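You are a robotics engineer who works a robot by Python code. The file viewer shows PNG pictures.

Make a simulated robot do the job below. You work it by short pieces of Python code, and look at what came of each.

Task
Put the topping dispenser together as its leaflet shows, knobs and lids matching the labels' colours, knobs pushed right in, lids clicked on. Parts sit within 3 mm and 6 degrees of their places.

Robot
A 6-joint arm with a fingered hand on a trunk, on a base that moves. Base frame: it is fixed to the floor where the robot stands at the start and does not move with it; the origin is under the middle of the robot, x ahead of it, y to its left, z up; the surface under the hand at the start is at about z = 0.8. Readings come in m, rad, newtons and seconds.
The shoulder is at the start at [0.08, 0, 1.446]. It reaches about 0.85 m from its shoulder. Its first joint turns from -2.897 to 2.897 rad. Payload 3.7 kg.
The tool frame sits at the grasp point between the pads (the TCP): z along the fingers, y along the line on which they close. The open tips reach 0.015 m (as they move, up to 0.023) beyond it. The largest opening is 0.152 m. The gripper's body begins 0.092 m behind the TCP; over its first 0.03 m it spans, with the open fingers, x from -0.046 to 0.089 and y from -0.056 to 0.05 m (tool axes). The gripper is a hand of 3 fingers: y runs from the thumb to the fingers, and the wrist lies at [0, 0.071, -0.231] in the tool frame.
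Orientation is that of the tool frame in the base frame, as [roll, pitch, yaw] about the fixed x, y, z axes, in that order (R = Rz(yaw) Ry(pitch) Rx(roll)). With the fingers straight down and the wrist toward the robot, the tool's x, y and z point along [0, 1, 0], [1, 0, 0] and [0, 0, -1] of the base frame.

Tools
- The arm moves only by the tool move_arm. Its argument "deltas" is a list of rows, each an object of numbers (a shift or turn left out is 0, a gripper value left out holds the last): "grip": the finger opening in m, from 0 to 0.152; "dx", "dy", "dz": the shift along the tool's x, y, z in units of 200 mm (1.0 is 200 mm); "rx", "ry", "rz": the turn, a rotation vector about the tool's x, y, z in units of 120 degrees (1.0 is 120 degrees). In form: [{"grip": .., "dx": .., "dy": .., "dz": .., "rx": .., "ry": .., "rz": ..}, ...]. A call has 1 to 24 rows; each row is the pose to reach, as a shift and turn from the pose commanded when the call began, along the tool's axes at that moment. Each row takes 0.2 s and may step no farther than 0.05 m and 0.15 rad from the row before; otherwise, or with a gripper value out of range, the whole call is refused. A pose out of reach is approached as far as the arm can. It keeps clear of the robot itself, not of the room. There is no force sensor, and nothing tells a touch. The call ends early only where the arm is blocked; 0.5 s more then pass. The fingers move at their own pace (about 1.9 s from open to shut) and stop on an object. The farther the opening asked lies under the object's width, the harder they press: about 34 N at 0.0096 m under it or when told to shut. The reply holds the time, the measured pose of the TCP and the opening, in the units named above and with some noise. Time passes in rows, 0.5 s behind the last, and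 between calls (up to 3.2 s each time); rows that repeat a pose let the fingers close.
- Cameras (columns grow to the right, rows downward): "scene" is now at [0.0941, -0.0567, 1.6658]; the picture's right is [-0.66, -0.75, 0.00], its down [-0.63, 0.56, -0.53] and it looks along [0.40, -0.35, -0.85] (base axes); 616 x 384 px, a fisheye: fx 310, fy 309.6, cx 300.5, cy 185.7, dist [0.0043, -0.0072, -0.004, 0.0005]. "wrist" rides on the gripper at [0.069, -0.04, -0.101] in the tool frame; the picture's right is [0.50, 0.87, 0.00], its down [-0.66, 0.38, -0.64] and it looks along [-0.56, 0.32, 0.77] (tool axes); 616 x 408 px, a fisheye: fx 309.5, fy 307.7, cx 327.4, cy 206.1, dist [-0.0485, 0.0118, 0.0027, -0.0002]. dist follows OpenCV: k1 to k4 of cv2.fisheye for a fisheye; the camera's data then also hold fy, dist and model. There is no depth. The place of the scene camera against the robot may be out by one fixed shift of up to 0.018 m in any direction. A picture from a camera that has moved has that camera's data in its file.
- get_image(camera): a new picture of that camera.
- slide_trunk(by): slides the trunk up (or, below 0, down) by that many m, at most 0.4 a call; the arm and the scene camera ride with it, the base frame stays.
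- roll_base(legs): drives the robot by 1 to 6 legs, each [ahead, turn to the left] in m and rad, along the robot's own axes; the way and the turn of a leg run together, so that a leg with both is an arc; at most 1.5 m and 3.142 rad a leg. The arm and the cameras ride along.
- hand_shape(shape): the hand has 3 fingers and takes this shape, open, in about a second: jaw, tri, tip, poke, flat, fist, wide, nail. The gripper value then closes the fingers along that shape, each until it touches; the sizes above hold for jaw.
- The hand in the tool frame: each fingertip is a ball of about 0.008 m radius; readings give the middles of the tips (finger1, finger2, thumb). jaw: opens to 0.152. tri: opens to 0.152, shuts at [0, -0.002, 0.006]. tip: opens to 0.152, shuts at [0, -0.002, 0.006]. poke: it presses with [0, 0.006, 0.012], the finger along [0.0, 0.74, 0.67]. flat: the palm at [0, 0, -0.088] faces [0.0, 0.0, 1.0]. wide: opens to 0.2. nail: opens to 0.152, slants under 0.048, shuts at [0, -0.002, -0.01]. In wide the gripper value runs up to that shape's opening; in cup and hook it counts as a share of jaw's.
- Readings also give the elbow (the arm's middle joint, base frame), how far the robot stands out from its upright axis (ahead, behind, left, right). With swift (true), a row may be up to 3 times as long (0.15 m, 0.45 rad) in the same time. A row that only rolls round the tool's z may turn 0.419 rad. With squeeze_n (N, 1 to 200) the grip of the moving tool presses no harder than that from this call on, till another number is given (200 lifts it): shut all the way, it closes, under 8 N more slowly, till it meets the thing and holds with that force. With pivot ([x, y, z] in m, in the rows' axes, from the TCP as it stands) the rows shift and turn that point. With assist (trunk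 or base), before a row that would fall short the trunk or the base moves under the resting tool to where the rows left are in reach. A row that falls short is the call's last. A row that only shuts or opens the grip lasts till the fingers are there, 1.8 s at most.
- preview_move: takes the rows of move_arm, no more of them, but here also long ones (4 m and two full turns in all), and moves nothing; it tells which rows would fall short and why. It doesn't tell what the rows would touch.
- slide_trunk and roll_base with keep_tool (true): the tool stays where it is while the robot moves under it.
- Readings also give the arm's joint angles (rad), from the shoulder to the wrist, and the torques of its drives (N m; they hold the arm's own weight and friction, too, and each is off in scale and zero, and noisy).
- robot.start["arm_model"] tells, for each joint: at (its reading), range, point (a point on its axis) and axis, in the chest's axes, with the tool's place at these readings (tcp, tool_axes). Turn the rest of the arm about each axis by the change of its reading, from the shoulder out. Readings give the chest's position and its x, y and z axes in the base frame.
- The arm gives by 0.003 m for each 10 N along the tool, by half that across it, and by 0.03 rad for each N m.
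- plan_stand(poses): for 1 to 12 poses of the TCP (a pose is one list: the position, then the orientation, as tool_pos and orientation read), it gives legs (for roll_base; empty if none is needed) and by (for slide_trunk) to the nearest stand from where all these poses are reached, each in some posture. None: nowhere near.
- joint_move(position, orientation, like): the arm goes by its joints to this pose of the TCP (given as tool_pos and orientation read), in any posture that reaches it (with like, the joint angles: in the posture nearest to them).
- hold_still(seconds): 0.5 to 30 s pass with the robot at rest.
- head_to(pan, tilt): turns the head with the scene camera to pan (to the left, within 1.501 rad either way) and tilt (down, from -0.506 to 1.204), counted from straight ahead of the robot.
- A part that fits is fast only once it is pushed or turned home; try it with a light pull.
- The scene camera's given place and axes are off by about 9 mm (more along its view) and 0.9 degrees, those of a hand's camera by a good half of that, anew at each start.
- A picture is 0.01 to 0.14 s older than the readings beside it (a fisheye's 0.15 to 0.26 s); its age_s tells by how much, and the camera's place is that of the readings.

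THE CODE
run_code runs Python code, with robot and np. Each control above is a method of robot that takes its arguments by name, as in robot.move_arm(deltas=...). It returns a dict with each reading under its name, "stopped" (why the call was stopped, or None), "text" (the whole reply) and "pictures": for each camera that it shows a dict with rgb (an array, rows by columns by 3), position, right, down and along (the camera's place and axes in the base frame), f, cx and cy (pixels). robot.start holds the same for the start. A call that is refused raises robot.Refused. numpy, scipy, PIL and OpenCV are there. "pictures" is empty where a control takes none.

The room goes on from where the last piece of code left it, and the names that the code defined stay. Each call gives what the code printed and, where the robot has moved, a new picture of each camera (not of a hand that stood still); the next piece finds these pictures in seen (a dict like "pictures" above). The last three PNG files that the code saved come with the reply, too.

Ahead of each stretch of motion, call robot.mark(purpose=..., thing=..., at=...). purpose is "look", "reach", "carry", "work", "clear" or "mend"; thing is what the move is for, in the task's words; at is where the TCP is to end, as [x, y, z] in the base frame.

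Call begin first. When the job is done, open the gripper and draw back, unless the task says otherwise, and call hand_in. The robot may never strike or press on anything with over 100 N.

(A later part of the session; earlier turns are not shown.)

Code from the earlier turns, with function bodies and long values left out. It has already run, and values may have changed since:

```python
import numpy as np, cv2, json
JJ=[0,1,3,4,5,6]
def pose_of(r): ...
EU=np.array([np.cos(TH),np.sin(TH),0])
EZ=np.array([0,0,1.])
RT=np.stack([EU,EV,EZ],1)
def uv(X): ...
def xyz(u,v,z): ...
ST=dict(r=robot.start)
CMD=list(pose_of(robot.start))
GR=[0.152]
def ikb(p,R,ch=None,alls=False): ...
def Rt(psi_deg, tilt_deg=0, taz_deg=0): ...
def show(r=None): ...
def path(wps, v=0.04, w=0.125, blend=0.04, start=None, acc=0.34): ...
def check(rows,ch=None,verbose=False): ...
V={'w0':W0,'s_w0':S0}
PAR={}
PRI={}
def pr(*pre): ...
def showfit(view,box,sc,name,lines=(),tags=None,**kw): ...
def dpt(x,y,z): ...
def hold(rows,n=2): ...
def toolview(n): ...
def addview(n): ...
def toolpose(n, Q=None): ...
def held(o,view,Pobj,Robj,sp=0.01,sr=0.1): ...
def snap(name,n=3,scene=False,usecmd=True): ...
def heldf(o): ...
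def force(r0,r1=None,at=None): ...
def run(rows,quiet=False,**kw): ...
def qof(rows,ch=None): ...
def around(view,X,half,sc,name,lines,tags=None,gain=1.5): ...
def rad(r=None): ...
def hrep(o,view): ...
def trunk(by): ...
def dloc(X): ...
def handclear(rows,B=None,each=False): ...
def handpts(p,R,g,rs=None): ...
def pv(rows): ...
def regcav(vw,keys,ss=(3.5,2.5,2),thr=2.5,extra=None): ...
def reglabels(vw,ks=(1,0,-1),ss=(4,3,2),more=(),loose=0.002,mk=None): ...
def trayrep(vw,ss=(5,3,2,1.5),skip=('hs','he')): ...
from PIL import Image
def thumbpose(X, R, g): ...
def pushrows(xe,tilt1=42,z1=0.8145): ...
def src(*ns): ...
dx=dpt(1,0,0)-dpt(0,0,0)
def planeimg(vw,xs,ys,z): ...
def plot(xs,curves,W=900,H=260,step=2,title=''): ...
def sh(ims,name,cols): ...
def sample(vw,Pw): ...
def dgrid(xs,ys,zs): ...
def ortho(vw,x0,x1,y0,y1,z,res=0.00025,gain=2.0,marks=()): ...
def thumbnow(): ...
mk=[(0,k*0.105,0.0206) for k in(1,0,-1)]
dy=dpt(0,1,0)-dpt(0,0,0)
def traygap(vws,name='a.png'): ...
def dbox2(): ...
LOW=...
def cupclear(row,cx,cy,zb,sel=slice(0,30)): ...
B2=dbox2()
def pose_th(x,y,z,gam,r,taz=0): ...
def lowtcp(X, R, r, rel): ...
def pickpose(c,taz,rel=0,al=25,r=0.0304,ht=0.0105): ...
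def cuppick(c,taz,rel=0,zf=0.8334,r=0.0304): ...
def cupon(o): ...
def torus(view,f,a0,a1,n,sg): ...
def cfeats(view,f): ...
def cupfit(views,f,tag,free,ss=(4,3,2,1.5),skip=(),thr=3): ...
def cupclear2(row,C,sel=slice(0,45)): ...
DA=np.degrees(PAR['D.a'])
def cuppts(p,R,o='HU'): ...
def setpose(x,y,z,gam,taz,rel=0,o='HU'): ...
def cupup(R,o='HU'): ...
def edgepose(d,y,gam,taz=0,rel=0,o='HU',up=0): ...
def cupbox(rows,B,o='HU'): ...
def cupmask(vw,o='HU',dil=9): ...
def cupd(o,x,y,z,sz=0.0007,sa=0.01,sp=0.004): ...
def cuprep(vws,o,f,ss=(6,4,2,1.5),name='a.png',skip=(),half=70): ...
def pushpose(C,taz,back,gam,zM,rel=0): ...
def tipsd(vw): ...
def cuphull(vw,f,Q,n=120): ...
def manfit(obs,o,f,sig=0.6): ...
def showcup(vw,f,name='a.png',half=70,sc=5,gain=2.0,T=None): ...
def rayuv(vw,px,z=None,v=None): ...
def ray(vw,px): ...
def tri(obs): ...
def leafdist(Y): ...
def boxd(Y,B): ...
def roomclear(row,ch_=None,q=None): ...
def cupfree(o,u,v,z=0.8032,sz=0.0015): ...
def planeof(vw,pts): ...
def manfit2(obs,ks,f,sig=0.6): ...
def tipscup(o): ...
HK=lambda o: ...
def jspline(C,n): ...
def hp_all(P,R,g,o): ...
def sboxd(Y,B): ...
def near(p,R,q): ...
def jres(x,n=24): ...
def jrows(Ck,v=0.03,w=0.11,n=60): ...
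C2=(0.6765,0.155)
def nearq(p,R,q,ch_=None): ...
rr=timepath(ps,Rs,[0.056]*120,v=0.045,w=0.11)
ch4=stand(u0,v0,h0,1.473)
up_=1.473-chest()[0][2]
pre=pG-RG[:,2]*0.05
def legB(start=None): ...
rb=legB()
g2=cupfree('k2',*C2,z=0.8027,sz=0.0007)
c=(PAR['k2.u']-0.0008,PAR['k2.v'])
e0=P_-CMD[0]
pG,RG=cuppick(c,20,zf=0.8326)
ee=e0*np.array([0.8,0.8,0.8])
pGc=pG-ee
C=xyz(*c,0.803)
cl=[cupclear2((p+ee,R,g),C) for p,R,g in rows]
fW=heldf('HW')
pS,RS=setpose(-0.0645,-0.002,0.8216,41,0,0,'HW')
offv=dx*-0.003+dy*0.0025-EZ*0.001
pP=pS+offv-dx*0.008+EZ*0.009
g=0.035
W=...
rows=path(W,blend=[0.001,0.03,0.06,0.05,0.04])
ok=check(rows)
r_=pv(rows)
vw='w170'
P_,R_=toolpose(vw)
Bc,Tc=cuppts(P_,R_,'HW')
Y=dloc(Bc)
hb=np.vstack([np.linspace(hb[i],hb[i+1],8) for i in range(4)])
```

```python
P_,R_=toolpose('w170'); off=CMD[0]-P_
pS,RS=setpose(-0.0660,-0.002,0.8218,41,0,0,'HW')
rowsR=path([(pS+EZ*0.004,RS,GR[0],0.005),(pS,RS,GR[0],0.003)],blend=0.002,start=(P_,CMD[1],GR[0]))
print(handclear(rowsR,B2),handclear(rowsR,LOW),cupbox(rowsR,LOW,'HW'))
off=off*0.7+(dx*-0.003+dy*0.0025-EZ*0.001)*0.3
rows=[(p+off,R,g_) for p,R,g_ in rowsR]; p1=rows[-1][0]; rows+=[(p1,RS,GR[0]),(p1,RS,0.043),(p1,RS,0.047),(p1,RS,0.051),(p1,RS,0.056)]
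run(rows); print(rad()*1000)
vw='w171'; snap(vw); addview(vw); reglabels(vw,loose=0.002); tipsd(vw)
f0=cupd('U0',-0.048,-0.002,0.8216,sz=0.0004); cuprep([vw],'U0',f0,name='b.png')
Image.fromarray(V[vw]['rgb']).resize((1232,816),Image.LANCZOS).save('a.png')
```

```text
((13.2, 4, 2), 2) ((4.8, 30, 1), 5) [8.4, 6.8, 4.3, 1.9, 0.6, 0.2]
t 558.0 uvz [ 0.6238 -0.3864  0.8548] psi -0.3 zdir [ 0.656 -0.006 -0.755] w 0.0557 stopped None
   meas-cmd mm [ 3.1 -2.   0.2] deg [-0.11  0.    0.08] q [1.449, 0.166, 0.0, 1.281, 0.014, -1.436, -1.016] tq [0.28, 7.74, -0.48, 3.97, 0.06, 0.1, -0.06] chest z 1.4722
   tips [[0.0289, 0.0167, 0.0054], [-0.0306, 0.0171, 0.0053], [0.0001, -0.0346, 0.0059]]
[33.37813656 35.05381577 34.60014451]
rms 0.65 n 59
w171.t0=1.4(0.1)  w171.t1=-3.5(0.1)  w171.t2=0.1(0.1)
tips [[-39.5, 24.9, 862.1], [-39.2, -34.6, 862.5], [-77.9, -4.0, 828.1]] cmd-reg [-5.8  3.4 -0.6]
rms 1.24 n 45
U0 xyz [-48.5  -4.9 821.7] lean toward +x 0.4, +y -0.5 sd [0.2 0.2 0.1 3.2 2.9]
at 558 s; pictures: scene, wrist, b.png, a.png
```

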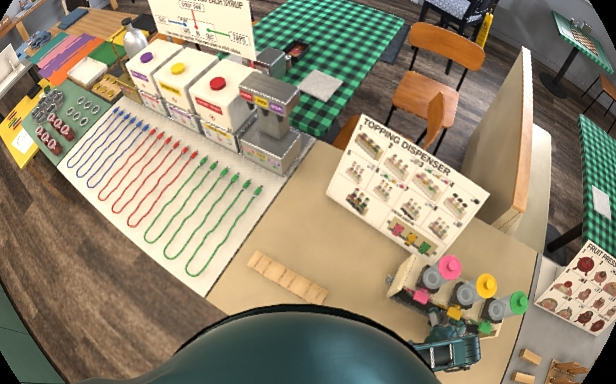

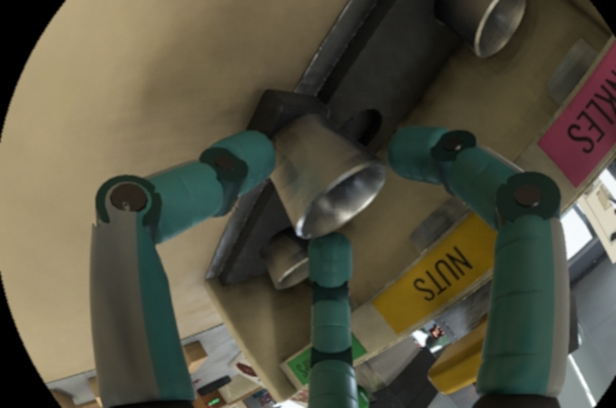

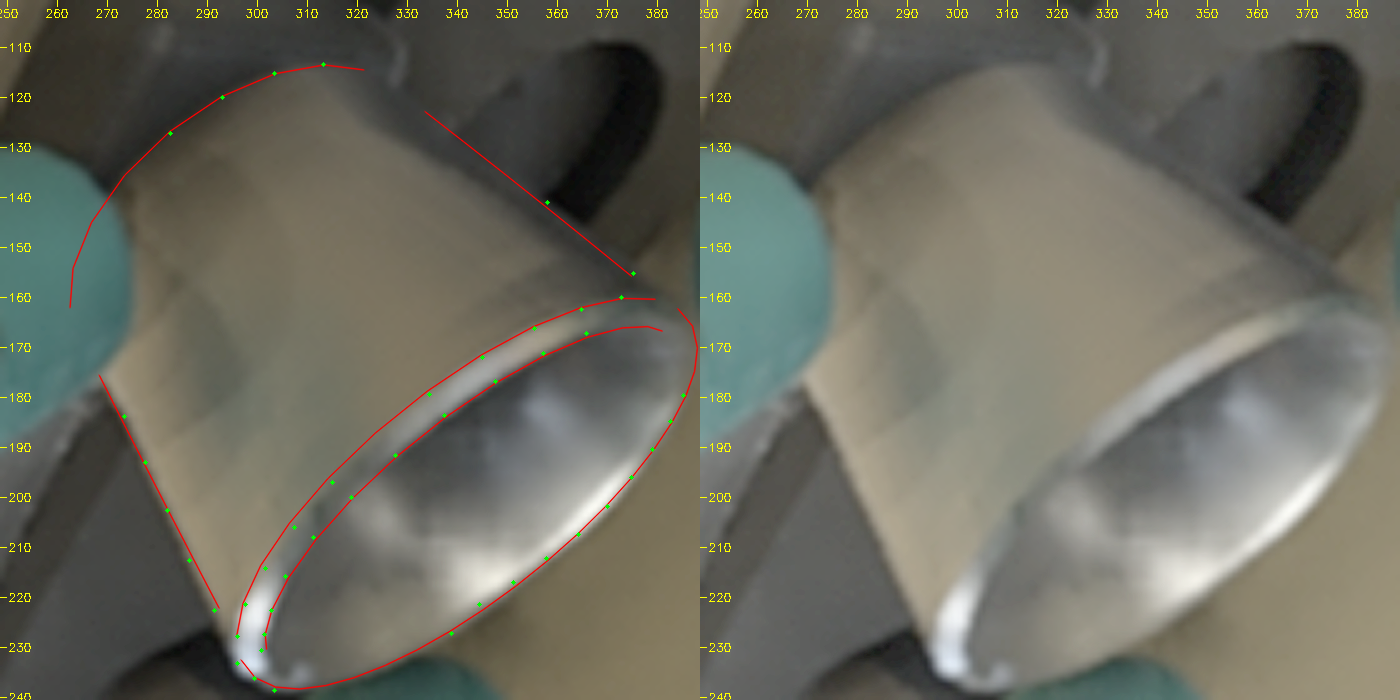

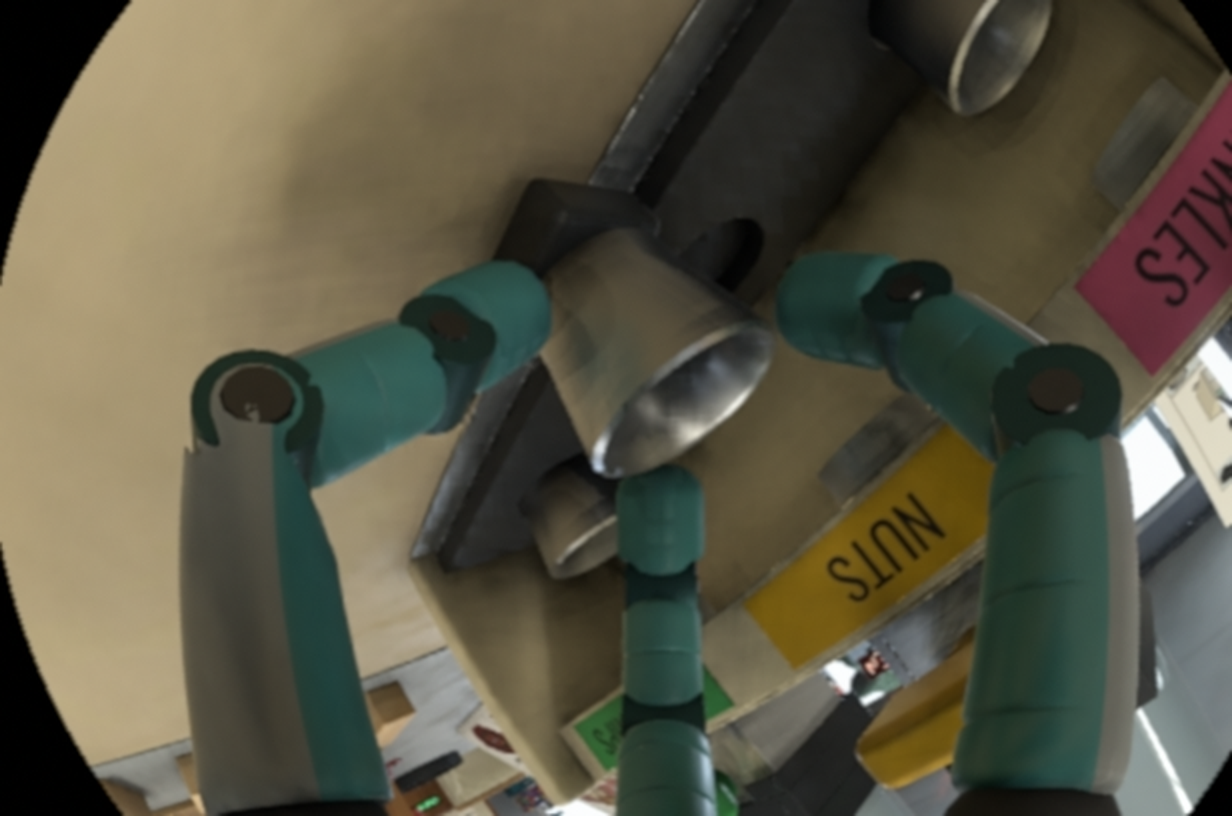

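```python
P_,R_=toolpose('w171'); off=dx*-0.0045+dy*0.0030-EZ*0.0008
C0=np.array([PAR['U0.x'],PAR['U0.y']]); T0_=np.array([0.0015,-0.0020]); G0,Z0=52,0.8430
e=(T0_-C0)/np.linalg.norm(T0_-C0)
pA,RA=pushpose(C0-e*0.006,0,0.0285,G0,Z0); pB,_=pushpose(T0_-e*0.014,0,0.0290,G0,Z0)
st=(P_,CMD[1],GR[0])
r1_=path([(P_+EZ*0.006-dx*0.004,Rt(DA,43,DA),0.059,0.006),(P_-dx*0.024+EZ*0.004,Rt(DA,48,DA),0.054,0.010),(pA-dx*0.004+EZ*0.006,RA,0.028,0.008),(pA-dx*0.002,RA,0.002,0.004)],blend=0.003,start=st)
r2_=path([(pA,RA,0.002,0.005),(pB,RA,0.002,0.005)],blend=0.002,start=r1_[-1])
cc=[round(cupclear(x,*C0,0.8216,slice(0,45)),1) for x in r1_]; print(cc,[round(x[2],3) for x in r1_]); print(handclear(r1_+r2_,B2),handclear(r2_,B2),handclear(r1_+r2_,LOW),len(r2_))
rows=[(p+off+(CMD[0]-P_-off)*max(0,1-i/6),R,g_) for i,(p,R,g_) in enumerate(r1_+r2_)]; ok=check(rows)
assert ok and min(cc[1:])>0.5 and handclear(r1_+r2_,B2)[0][0]>6
robot.mark(purpose='work',thing='steel cup',at=(pushpose(T0_,0,0.027,G0,Z0)[0]+off).tolist())
r0=ST['r']; run(rows); force(r0)
vw='w172'; snap(vw); addview(vw); reglabels(vw,loose=0.002); tipsd(vw)
f0=cupd('U0',*(T0_-e*0.014),0.8155,sz=0.003,sa=0.1); showcup(vw,f0,T=(0.0015,-0.0025));
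```

```text
[3.5, 5.1, 7.5, 6.7, 6.2, 4.6, 7.1, 7.2, 7.2, 7.3] [0.056, 0.058, 0.058, 0.056, 0.051, 0.04, 0.027, 0.012, 0.005, 0.002]
((9.2, 19, 2), 0) ((23.4, 22, 2), 11) ((2.6, 30, 1), 16) 12
rows 22 min margin 0.56 max joint step 0.06 lowest elbow 1.13 end q [ 1.54  0.13  1.19  0.2  -1.23 -1.16]
t 563.4 uvz [ 0.6307 -0.3849  0.8439] psi -0.4 zdir [ 0.786 -0.002 -0.618] w 0.0 stopped None
   meas-cmd mm [ 2.  -1.2  1.4] deg [0.12 0.17 0.19] q [1.532, 0.143, 0.0, 1.175, 0.197, -1.232, -1.157] tq [-0.12, 8.1, -0.52, 4.56, 0.2, 0.14, -0.06] chest z 1.4722
   tips [[0.0059, 0.0024, 0.0066], [-0.0061, 0.0042, 0.0065], [-0.0004, -0.0072, 0.0059]]
force by the hand (u,v,z) N [0.3 0.1 1.1]
rms 0.73 n 48
w172.t0=2.4(0.2)  w172.t1=-2.7(0.1)  w172.t2=1.1(0.1)
tips [[-42.1, 4.4, 842.2], [-41.1, -7.6, 843.7], [-48.6, -1.9, 835.1]] cmd-reg [-4.5  1.7 -1.8]
at 565 s; pictures: scene, wrist, a.png
```

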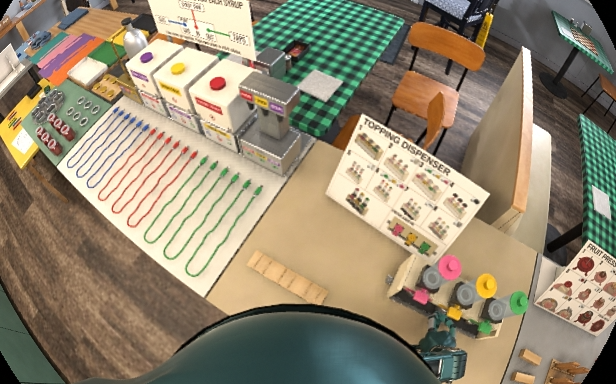

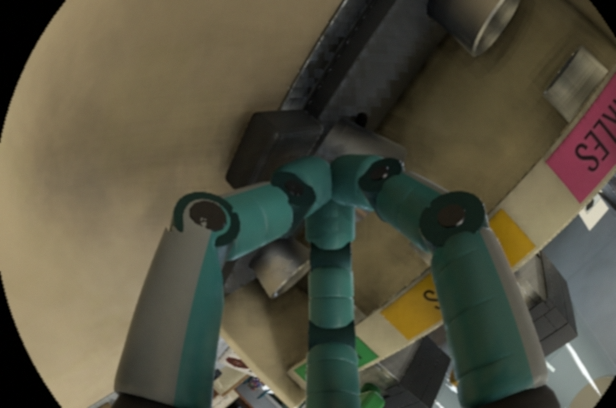

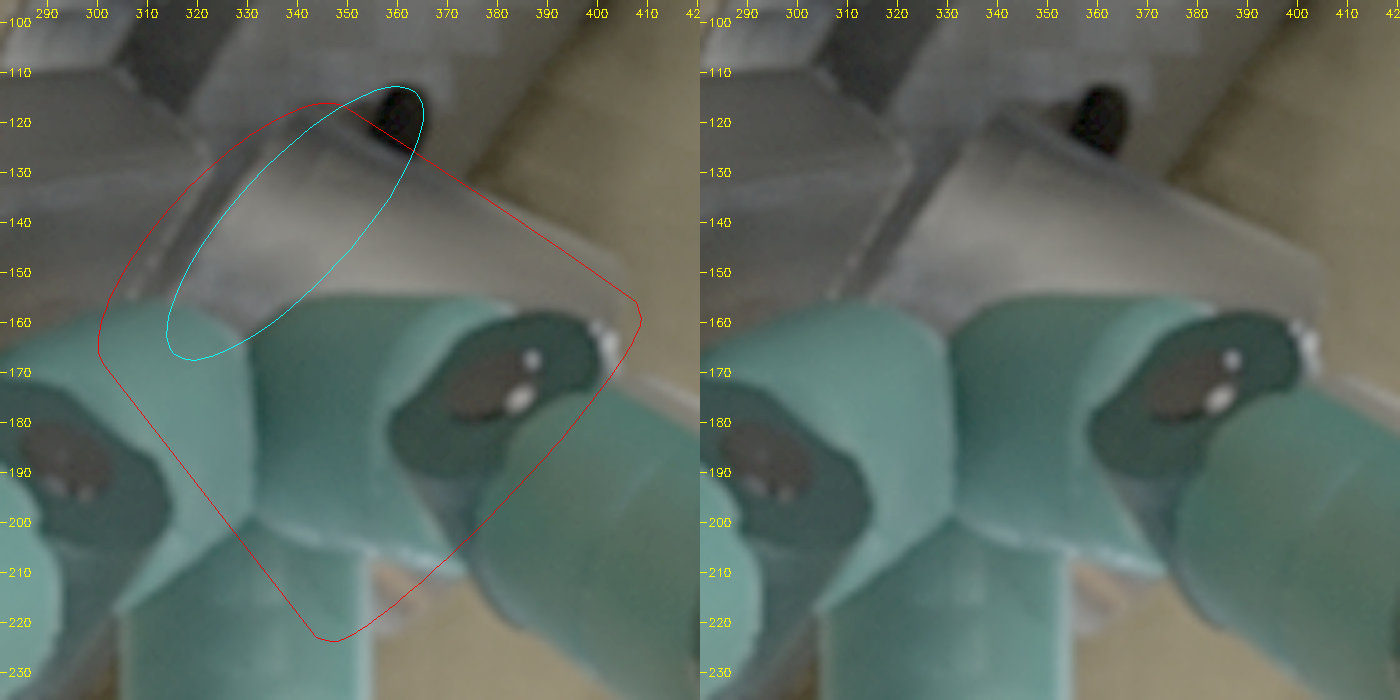

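```python
f0=cupd('U0',-0.016,-0.002,0.8175,sz=0.003,sa=0.1,sp=0.005); PRI['U0.b']=(0.2,0.15)
manfit([('w172',[(313,151),(322,138),(333,124),(341,118),(351,121.5),(376,132.5),(400,146),(405.5,151),(404.5,164),(357,222.5),(366,216)])],'U0',f0); showcup('w172',f0,T=(0.0015,-0.0025));
```

```text
U0 xyz [-17.4, -3.0, 815.9] lean toward +x 16.6, +y 0.5 sd [1.  0.4 0.2] [0.8 1.2] res [ 0.3  0.4  0.5 -0.9 -1.1  0.8  0.6 -0.8  1.  -0.6  0.2]
   base edge highest [-35.4  -3.6 821.3] lowest [ 6.000e-01 -2.300e+00  8.106e+02]
at 565 s; pictures: a.png
```

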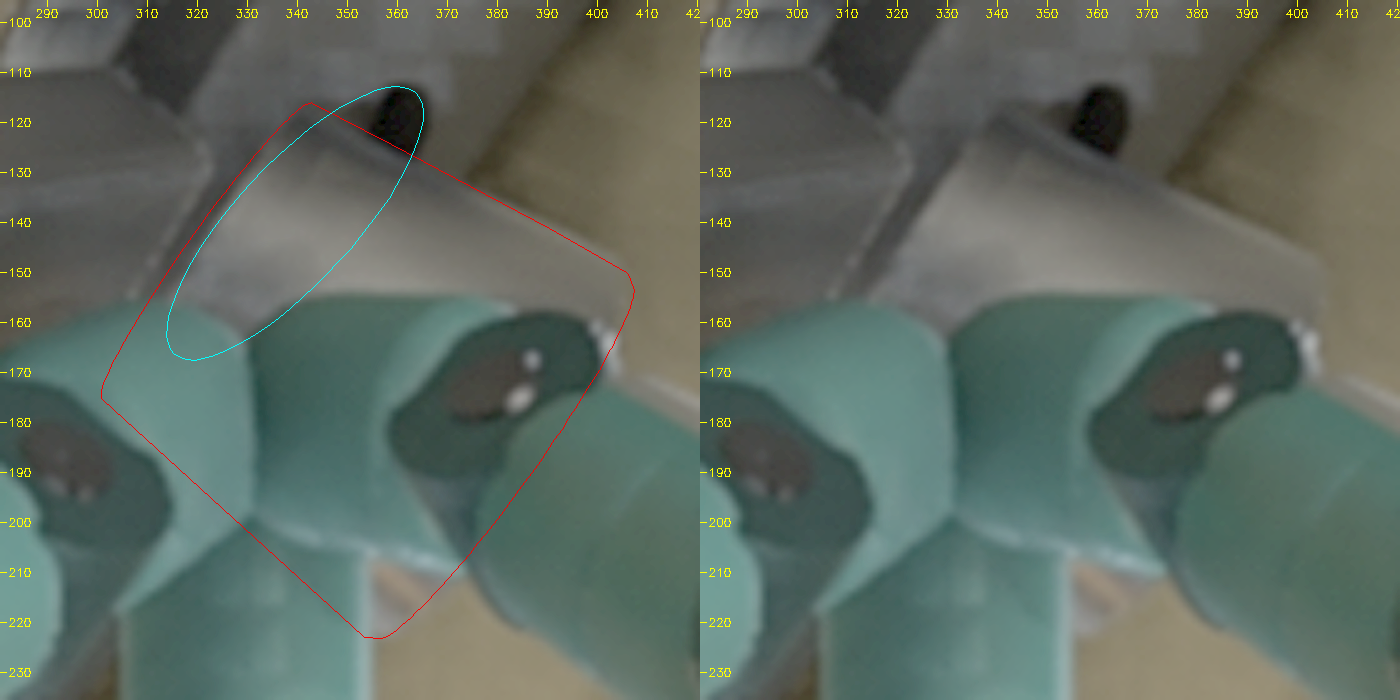

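```python
Y=tipsd('w172'); M=(Y[0]+Y[1])/2000; d=np.array([-0.0262,-0.0018,0.8402])-M; p0=CMD[0].copy()
rows=path([(p0+dx*0.004+dy*d[1]+EZ*d[2]*0.8,None,None,0.003),(p0+dx*d[0]+dy*d[1]+EZ*d[2],None,None,0.003)],blend=0.002)
off=dx*-0.0045+dy*0.0017-EZ*0.0018; print(len(rows),handclear([(p-off,R,g_) for p,R,g_ in rows],B2),handclear([(p-off,R,g_) for p,R,g_ in rows],LOW))
r0=ST['r']; run(rows); force(r0)
vw='w173'; snap(vw); addview(vw); reglabels(vw,loose=0.002); tipsd(vw)
f0=cupd('U0',0.0015,-0.0025,0.8084,sz=0.003,sa=0.1); showcup(vw,f0,T=(0.0015,-0.0025));
```

```text
tips [[-42.1, 4.4, 842.2], [-41.1, -7.6, 843.7], [-48.6, -1.9, 835.1]] cmd-reg [-4.5  1.7 -1.8]
9 ((10.7, 24, 2), 8) ((1.0, 30, 1), 5)
t 567.9 uvz [ 0.6459 -0.3849  0.8411] psi -0.4 zdir [ 0.786 -0.002 -0.618] w 0.0 stopped None
   meas-cmd mm [ 1.7 -0.8  1.3] deg [0.12 0.17 0.19] q [1.491, 0.173, 0.0, 1.124, 0.195, -1.203, -1.121] tq [0.42, 8.46, 0.22, 4.11, 0.31, 0.11, -0.11] chest z 1.4722
   tips [[0.0059, 0.0024, 0.0066], [-0.0061, 0.0042, 0.0065], [-0.0004, -0.0072, 0.0059]]
force by the hand (u,v,z) N [-0.4  0.3  0.7]
rms 0.88 n 47
w173.t0=2.3(0.2)  w173.t1=-2.4(0.1)  w173.t2=1.1(0.1)
tips [[-27.1, 4.2, 839.5], [-26.0, -7.8, 841.0], [-33.5, -2.1, 832.4]] cmd-reg [-4.2  1.7 -1.9]
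at 568 s; pictures: scene, wrist, a.png
```

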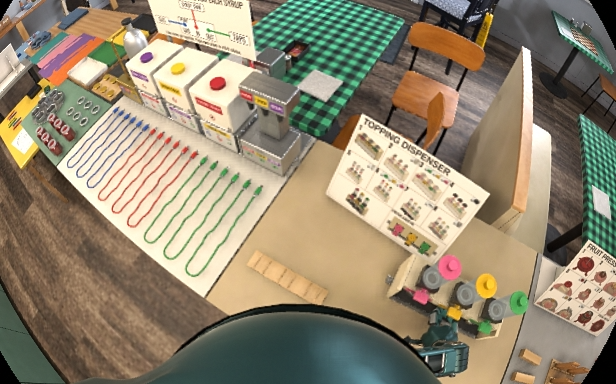

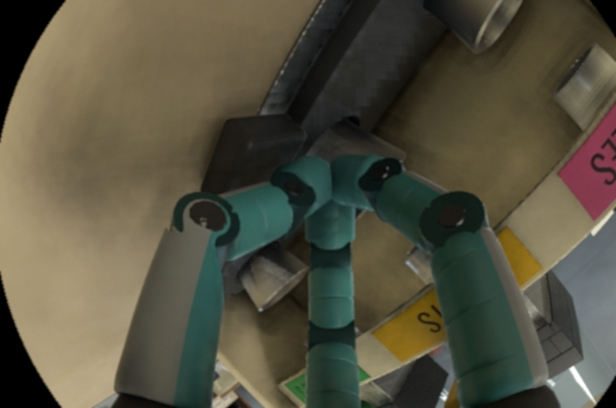

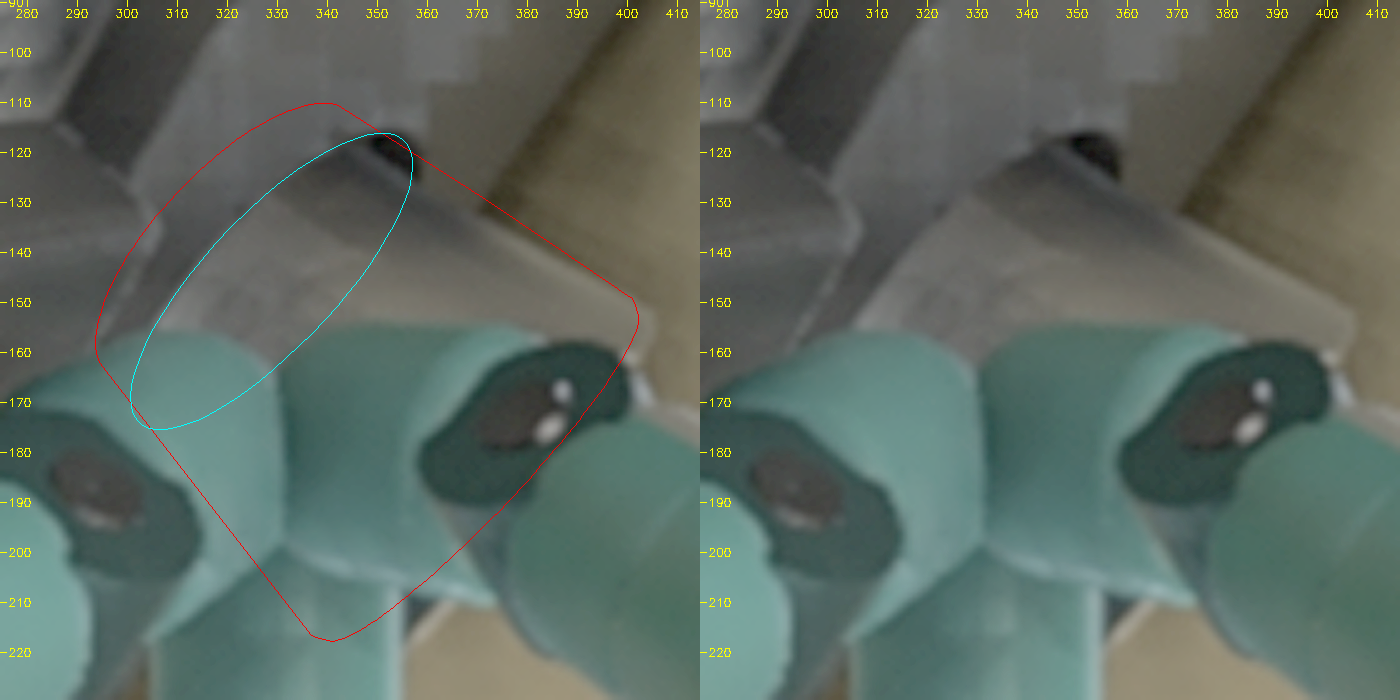

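```python
f0=cupd('U0',-0.002,-0.0025,0.812,sz=0.002,sa=0.1,sp=0.004); PRI['U0.b']=(0.2,0.1)
manfit([('w173',[(305,153),(313,143),(322,133),(356,124),(372,133),(401,149.5),(405.5,154),(404,162),(357,219),(365,211.5)])],'U0',f0); showcup('w173',f0,T=(0.0015,-0.0025));
```

```text
U0 xyz [-4.4, -2.4, 813.1] lean toward +x 11.9, +y -0.9 sd [0.9 0.4 0.4] [0.9 1.5] res [ 0.7 -0.  -0.6 -0.5 -0.2  0.9 -0.2  0.4 -0.5  0.3]
   base edge highest [-22.8  -1.2 817. ] lowest [ 13.9  -3.7 809.2]
at 568 s; pictures: a.png
```

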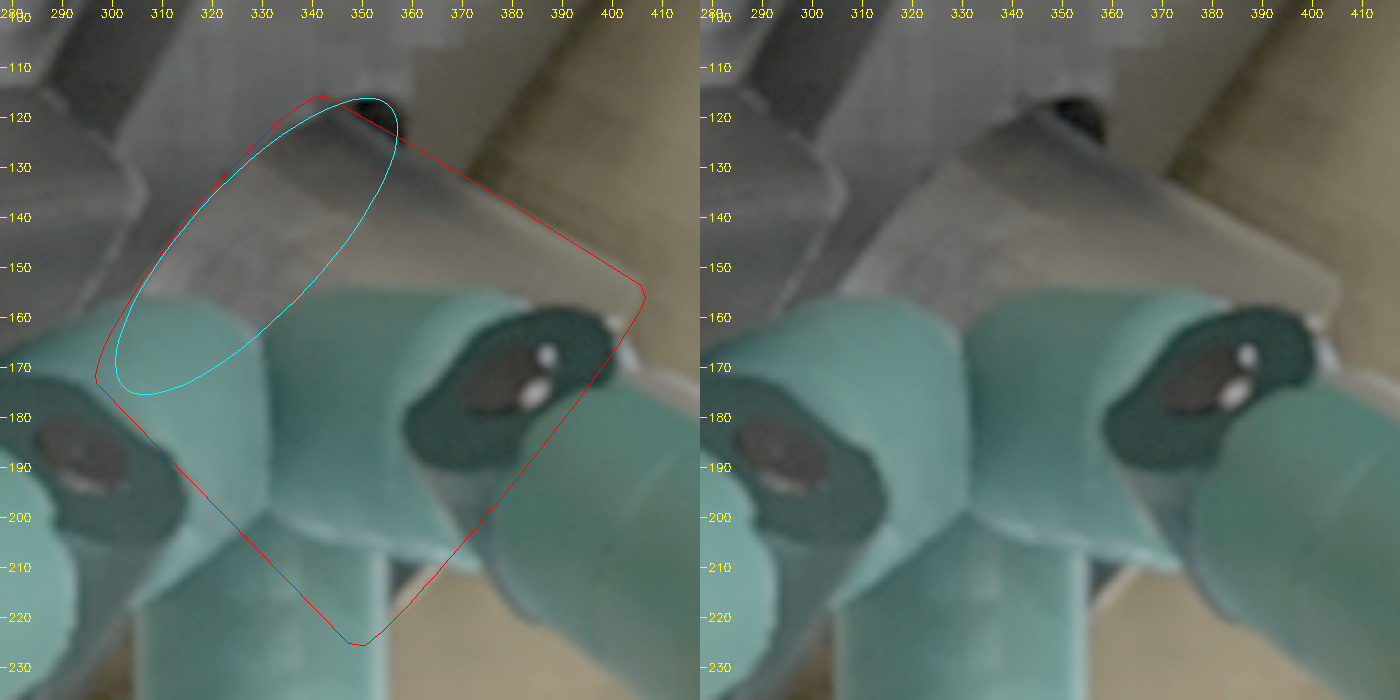

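```python
p0=CMD[0].copy(); rows=[(p0+dx*d_-EZ*h_,CMD[1],GR[0]) for d_,h_ in((0.0012,0.0002),(0.0028,0.0005),(0.0040,0.0008))]
print(handclear([(p-off,R,g_) for p,R,g_ in rows],B2)); run(rows); force(r0)
vw='w174'; snap(vw); addview(vw); reglabels(vw,loose=0.002); tipsd(vw)
f0=cupd('U0',0.0015,-0.0025,0.8084,sz=0.003,sa=0.1); showcup(vw,f0,T=(0.0015,-0.0025));
```

```text
((7.3, 24, 2), 2)
t 569.0 uvz [ 0.6514 -0.386   0.8384] psi -0.4 zdir [ 0.787 -0.004 -0.617] w 0.0 stopped None
   meas-cmd mm [ 3.2 -1.9 -0.6] deg [0.06 0.11 0.08] q [1.48, 0.187, 0.0, 1.094, 0.195, -1.183, -1.114] tq [-0.28, 9.32, -0.38, 3.87, 0.52, 0.31, -0.07] chest z 1.4722
   tips [[0.0059, 0.0024, 0.0066], [-0.0061, 0.0042, 0.0065], [-0.0004, -0.0072, 0.0059]]
force by the hand (u,v,z) N [ 2.5 -0.2 -1.4]
rms 0.68 n 44
w174.t0=1.5(0.2)  w174.t1=-2.4(0.1)  w174.t2=1.6(0.1)
tips [[-22.5, 3.4, 837.7], [-21.4, -8.6, 839.2], [-28.9, -2.9, 830.6]] cmd-reg [-4.8  2.5 -0.9]
at 569 s; pictures: scene, wrist, a.png
```

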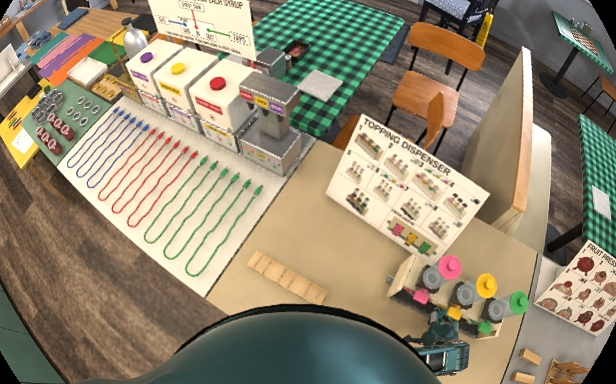

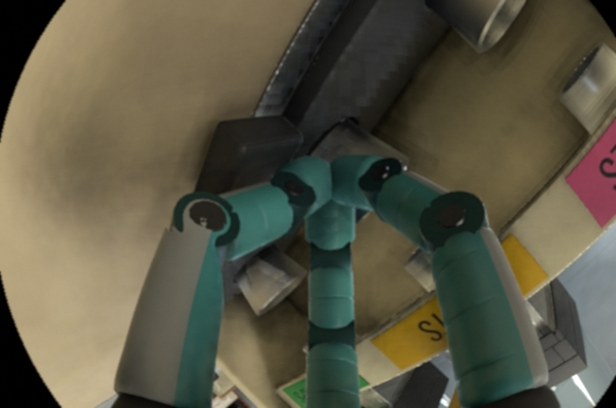

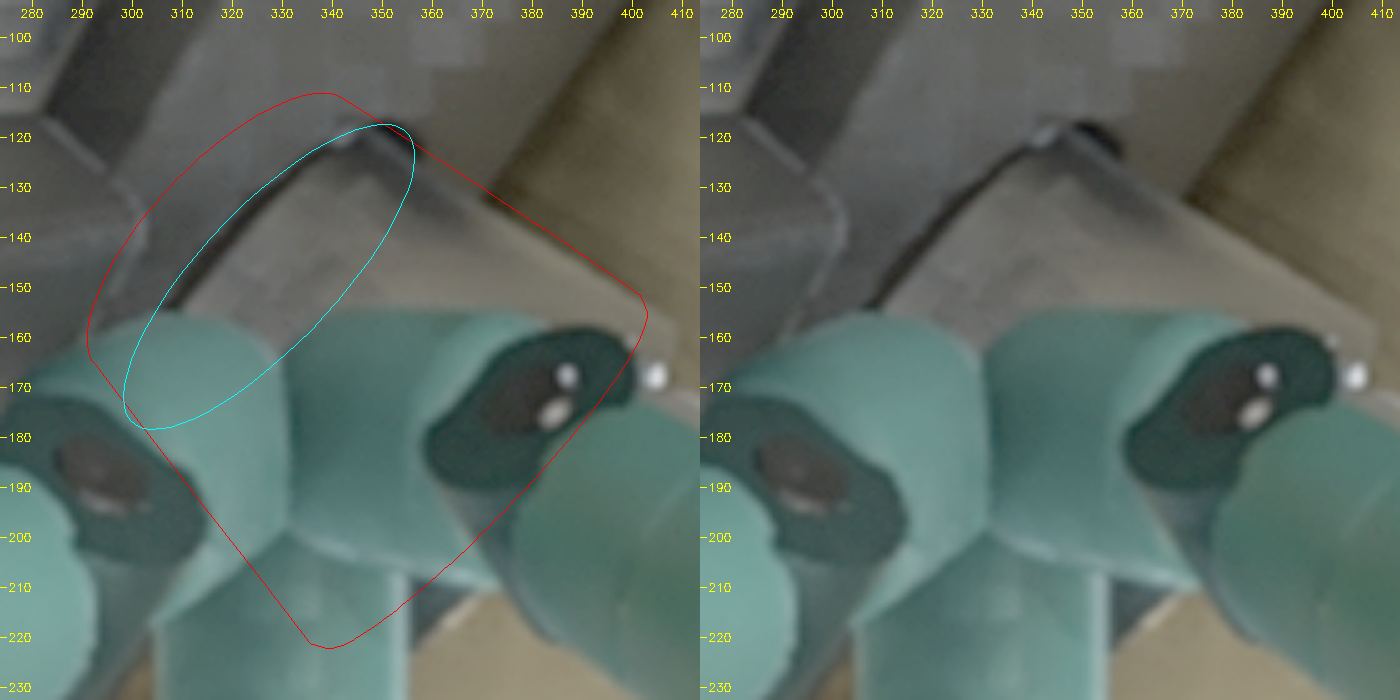

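```python
p0=CMD[0].copy()
rows=path([(p0-dx*0.008+EZ*0.0008,None,0.002,0.003),(p0-dx*0.025+EZ*0.004,None,0.002,0.012),(p0-dx*0.055+EZ*0.012,Rt(DA-15,54,DA),0.05,0.02)],blend=0.004)
print(handclear([(p-off,R,g_) for p,R,g_ in rows],B2),handclear([(p-off,R,g_) for p,R,g_ in rows],LOW,each=True)); assert check(rows)
robot.mark(purpose='clear',thing='steel cup',at=rows[-1][0].tolist())
run(hold(rows,1))
vw='w175'; snap(vw); addview(vw); reglabels(vw,loose=0.002); tipsd(vw)
f0=cupd('U0',0.0015,-0.0025,0.8084,sz=0.001,sa=0.03,sp=0.001); cuprep([vw],'U0',f0,ss=(4,3,2,1.5),name='b.png',skip=('bot',),half=55)
Image.fromarray(V[vw]['rgb']).resize((1232,816),Image.LANCZOS).save('a.png')
```

```text
((7.7, 24, 2), 0) [(0.4, 31, 1), (0.5, 31, 1), (0.8, 31, 1), (1.2, 30, 1), (3.3, 30, 1), (0.4, 30, 1), (9.3, 30, 1), (11.8, 30, 3), (11.1, 30, 3)]
rows 9 min margin 0.59 max joint step 0.07 lowest elbow 1.14 end q [ 1.69  0.13  1.2   0.3  -1.42 -1.13]
t 571.4 uvz [ 0.5966 -0.3849  0.8497] psi -24.3 zdir [ 0.807 -0.008 -0.591] w 0.0485 stopped None
   meas-cmd mm [ 3.4 -1.3 -1.3] deg [-0.31  0.24  0.13] q [1.674, 0.145, 0.0, 1.176, 0.298, -1.403, -1.124] tq [0.15, 7.16, -0.58, 3.89, 0.37, -0.09, -0.07] chest z 1.4722
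   tips [[0.0288, 0.0159, 0.006], [-0.0289, 0.016, 0.0065], [0.0003, -0.0328, 0.0059]]
rms 0.78 n 80
w175.t0=1.3(0.2)  w175.t1=-3.0(0.1)  w175.t2=2.1(0.1)
tips [[-65.1, 20.2, 866.5], [-73.4, -35.6, 854.6], [-97.3, 5.0, 822.7]] cmd-reg [-5.5  3.6 -0.8]
rms 1.15 n 26
U0 xyz [  1.8  -1.7 807.8] lean toward +x 0.8, +y -1.2 sd [0.6 0.3 0.2 7.7 5.9]
at 571 s; pictures: scene, wrist, b.png, a.png
```

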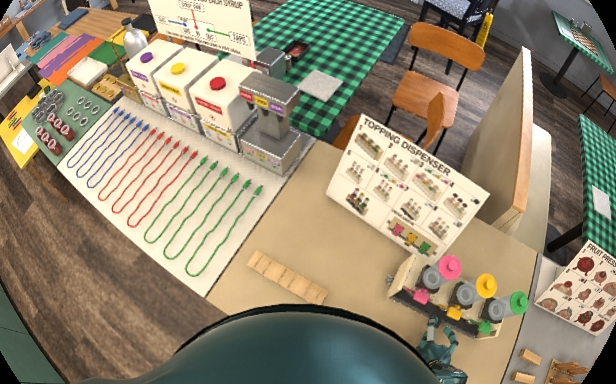

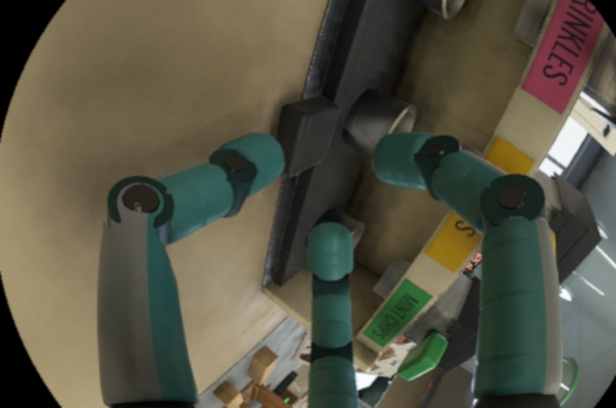

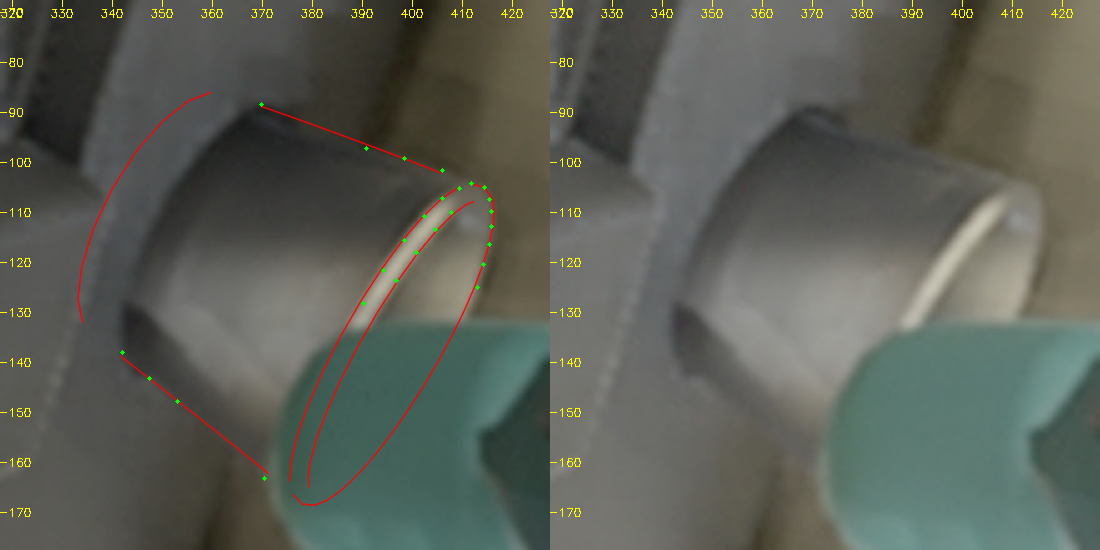

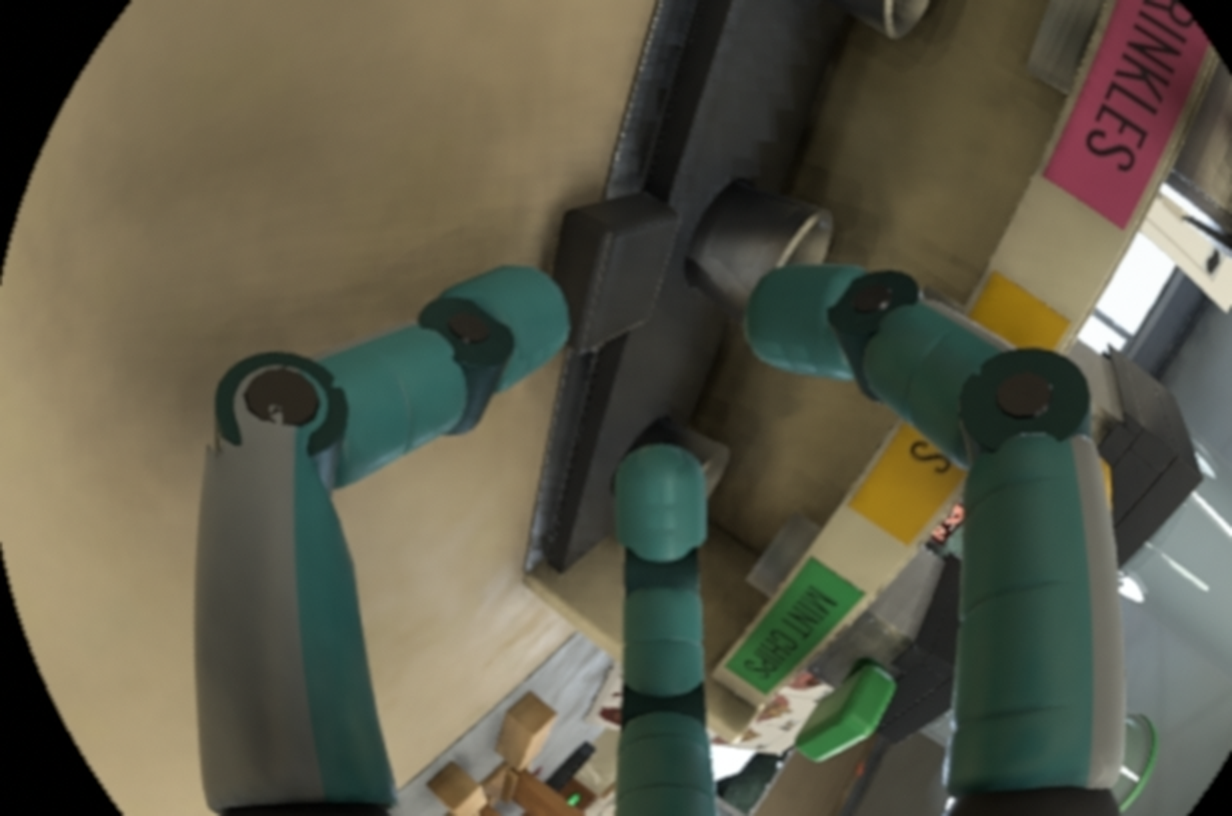

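```python
RP_=Rt(DA-60,56,DA)
def pinchpose(x,y,z,r=0.0289): return dpt(x,y,z)-RP_@np.array([-0.5*r*0.866,-0.5*r*0.5,0.006])
pN=pinchpose(-0.060,-0.002,0.8168)
for g_ in(0.054,0.041,0.034):
    X,r=handpts(pN,RP_,g_); print(g_,np.round(dloc(X[[0,15,30]])*1000,1).tolist(),handclear([(pN,RP_,g_)],B2)[0],handclear([(pN,RP_,g_)],LOW)[0],round(cupclear((pN,RP_,g_),0.002,-0.002,0.809,slice(0,45)),1))
P_,R_=toolpose('w175'); off=dx*-0.0045+dy*0.0028-EZ*0.001
rowsR=path([(pN-dx*0.026+EZ*0.010,RP_,0.054,0.012),(pN-dx*0.008+EZ*0.002,RP_,0.054,0.008),(pN,RP_,0.054,0.005)],blend=0.005,start=(CMD[0]-off,CMD[1],GR[0]))
print(handclear(rowsR,B2),handclear(rowsR,LOW,each=True)); rows=[(p+off,R,g_) for p,R,g_ in rowsR]; ok=check(rows); r_=pv(rows)
```

```text
0.054 [[-32.1, -2.0, 858.2], [-61.8, -32.7, 814.1], [-61.8, 28.7, 814.1]] (8.2, 6, 2) (2.1, 15, 3) 9.7
0.041 [[-35.7, -2.0, 852.8], [-60.0, -27.1, 816.8], [-60.0, 23.1, 816.8]] (12.1, 6, 2) (0.1, 30, 1) 8.7
0.034 [[-37.7, -2.0, 849.9], [-59.0, -24.1, 818.2], [-59.0, 20.1, 818.2]] (14.3, 6, 2) (-2.9, 30, 1) 9.2
((8.2, 6, 2), 12) [(10.1, 30, 3), (9.7, 30, 3), (9.3, 30, 3), (9.1, 30, 3), (9.4, 30, 3), (9.9, 30, 3), (10.5, 30, 3), (9.9, 30, 3), (6.7, 15, 3), (4.1, 15, 3), (2.9, 15, 3), (2.3, 30, 3), (2.1, 15, 3)]
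rows 13 min margin 0.12 max joint step 0.14 lowest elbow 1.14 end q [ 1.72  0.49  0.36  0.65 -1.42 -0.83]
preview: every row is in reach
fingertips at the last pose, as now bent (base frame): [[0.506, -0.556, 0.854], [0.471, -0.575, 0.814], [0.488, -0.521, 0.814]]
at 571 s; pictures: scene, wrist
```

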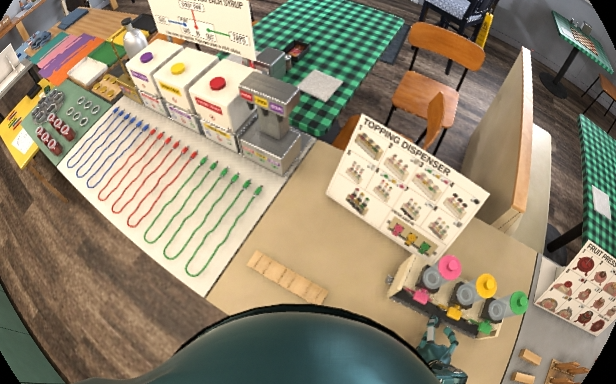

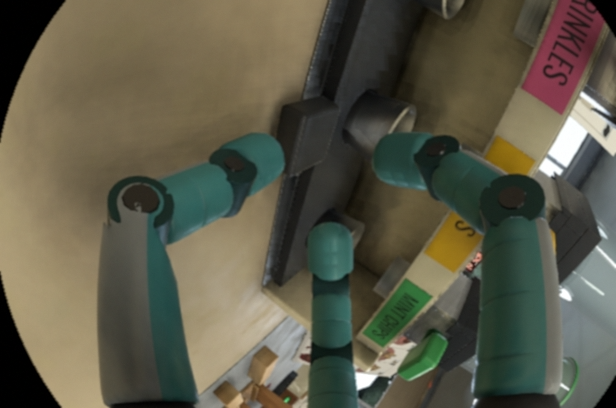

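```python
Q_=qof(rows); print(np.round(Q_[:,JJ],2)); print([ (np.round(q[JJ],2).tolist(),round(float(m),2)) for q,m in ikb(rows[-1][0],rows[-1][1],None,True)])
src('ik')
```

```text
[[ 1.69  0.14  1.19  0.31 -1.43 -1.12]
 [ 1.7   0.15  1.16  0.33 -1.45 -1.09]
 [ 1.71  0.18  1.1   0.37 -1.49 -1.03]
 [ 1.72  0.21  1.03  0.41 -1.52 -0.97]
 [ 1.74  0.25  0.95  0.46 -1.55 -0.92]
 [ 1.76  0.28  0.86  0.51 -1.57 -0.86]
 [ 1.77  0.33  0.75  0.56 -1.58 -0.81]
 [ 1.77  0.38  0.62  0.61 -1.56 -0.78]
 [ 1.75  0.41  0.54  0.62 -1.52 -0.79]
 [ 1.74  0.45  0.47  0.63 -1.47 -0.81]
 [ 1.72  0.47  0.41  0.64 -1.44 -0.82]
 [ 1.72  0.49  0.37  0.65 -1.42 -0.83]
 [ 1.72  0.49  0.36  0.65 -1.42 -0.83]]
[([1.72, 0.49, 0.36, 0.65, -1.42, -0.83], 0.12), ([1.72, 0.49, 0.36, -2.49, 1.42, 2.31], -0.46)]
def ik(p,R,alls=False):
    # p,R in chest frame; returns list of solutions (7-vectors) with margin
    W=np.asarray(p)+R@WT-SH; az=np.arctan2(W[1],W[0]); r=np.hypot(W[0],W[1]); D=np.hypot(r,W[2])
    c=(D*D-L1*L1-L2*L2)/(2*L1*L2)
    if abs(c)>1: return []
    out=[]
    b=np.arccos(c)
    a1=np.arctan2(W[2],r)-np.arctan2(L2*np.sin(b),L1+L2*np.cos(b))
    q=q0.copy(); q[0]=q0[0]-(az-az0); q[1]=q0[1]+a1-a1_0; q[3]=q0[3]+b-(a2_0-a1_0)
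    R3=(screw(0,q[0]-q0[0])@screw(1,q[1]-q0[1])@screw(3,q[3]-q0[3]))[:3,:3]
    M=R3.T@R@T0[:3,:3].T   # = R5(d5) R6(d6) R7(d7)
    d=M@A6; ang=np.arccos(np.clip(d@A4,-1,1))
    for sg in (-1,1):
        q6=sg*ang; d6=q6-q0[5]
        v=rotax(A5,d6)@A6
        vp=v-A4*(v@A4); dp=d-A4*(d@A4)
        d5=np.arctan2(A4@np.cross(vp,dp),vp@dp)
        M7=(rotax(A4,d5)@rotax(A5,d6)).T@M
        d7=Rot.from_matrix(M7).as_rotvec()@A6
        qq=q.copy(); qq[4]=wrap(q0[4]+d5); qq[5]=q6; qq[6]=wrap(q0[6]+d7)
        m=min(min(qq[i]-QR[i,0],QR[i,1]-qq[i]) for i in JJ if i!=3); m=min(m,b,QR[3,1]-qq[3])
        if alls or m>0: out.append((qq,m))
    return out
at 571 s; pictures: none, as the robot has not moved
```

```python
robot.mark(purpose='reach',thing='tray',at=(pN+off).tolist())
r=robot.slide_trunk(by=-0.05,keep_tool=True); ST['r']=r; show(); print(r['text'][:160])
P1,R1=pose_of(r); print('meas-cmd',(P1-CMD[0])@RT*1000)
```

```text
t 572.9 uvz [ 0.5963 -0.3849  0.8499] psi -24.8 zdir [ 0.809 -0.006 -0.587] w 0.0495 stopped None
   meas-cmd mm [ 3.1 -1.3 -1.1] deg [-0.06 -0.03  0.08] q [1.677, 0.103, 0.0, 1.415, 0.298, -1.595, -1.066] tq [0.01, 7.98, -0.32, 4.35, 0.43, 0.02, -0.12] chest z 1.4263
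   tips [[0.0288, 0.0159, 0.006], [-0.0289, 0.016, 0.0065], [0.0003, -0.0328, 0.0059]]
clock: 572.9
tool_pos: [0.4573, -0.5428, 0.8499]
orientation: [2.215, -0.21, 1.111]
width: 0.0495
shape: jaw
fingertips: [[0.0288, 0.0159, 0.006], [-0.0289, 0.0
meas-cmd [ 3.12320487 -1.25460942 -1.10737624]
at 573 s; pictures: scene, wrist
```

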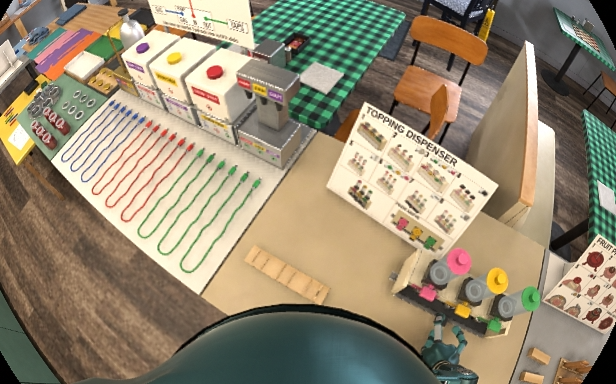

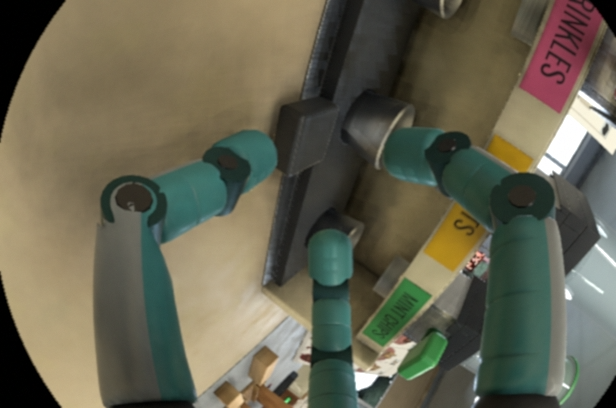

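```python
off=dx*-0.005+dy*0.003-EZ*0.0005
rowsR=path([(pN-dx*0.026+EZ*0.010,RP_,0.054,0.012),(pN-dx*0.008+EZ*0.003,RP_,0.054,0.008),(pN+EZ*0.001,RP_,0.054,0.005)],blend=0.005,start=(CMD[0]-off,CMD[1],GR[0]))
rows=[(p+off,R,g_) for p,R,g_ in rowsR]; assert check(rows); run(rows)
vw='w176'; snap(vw); addview(vw); reglabels(vw,loose=0.002); tipsd(vw)
Image.fromarray(V[vw]['rgb']).resize((1232,816),Image.LANCZOS).save('a.png')
Image.fromarray(np.vstack([ortho(vw,-0.08,0.03,-0.17,0.17,0.8155,marks=mk),ortho(vw,-0.08,0.0,-0.17,0.17,0.8216,marks=[])])).save('b.png')
```

```text
rows 13 min margin 0.21 max joint step 0.07 lowest elbow 1.09 end q [ 1.71  0.29  0.95  0.65 -1.73 -0.59]
t 575.6 uvz [ 0.6226 -0.3848  0.8323] psi -72.4 zdir [ 0.828 -0.007 -0.561] w 0.0528 stopped None
   meas-cmd mm [ 2.3 -2.  -0.3] deg [-0.21  0.11  0.09] q [1.709, 0.298, 0.0, 0.935, 0.648, -1.716, -0.595] tq [0.29, 8.93, -0.76, 4.16, 0.59, -0.39, -0.2] chest z 1.4263
   tips [[0.0294, 0.0165, 0.0055], [-0.0299, 0.0163, 0.0056], [-0.0005, -0.0347, 0.0058]]
rms 0.98 n 18
w176.t0=0.9(0.7)  w176.t1=-0.4(1.8)  w176.t2=0.1(0.1)
tips [[-35.4, 0.6, 857.4], [-64.2, -29.0, 814.8], [-64.0, 29.9, 814.5]] cmd-reg [-3.   0.9  0.1]
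at 576 s; pictures: scene, wrist, a.png, b.png
```

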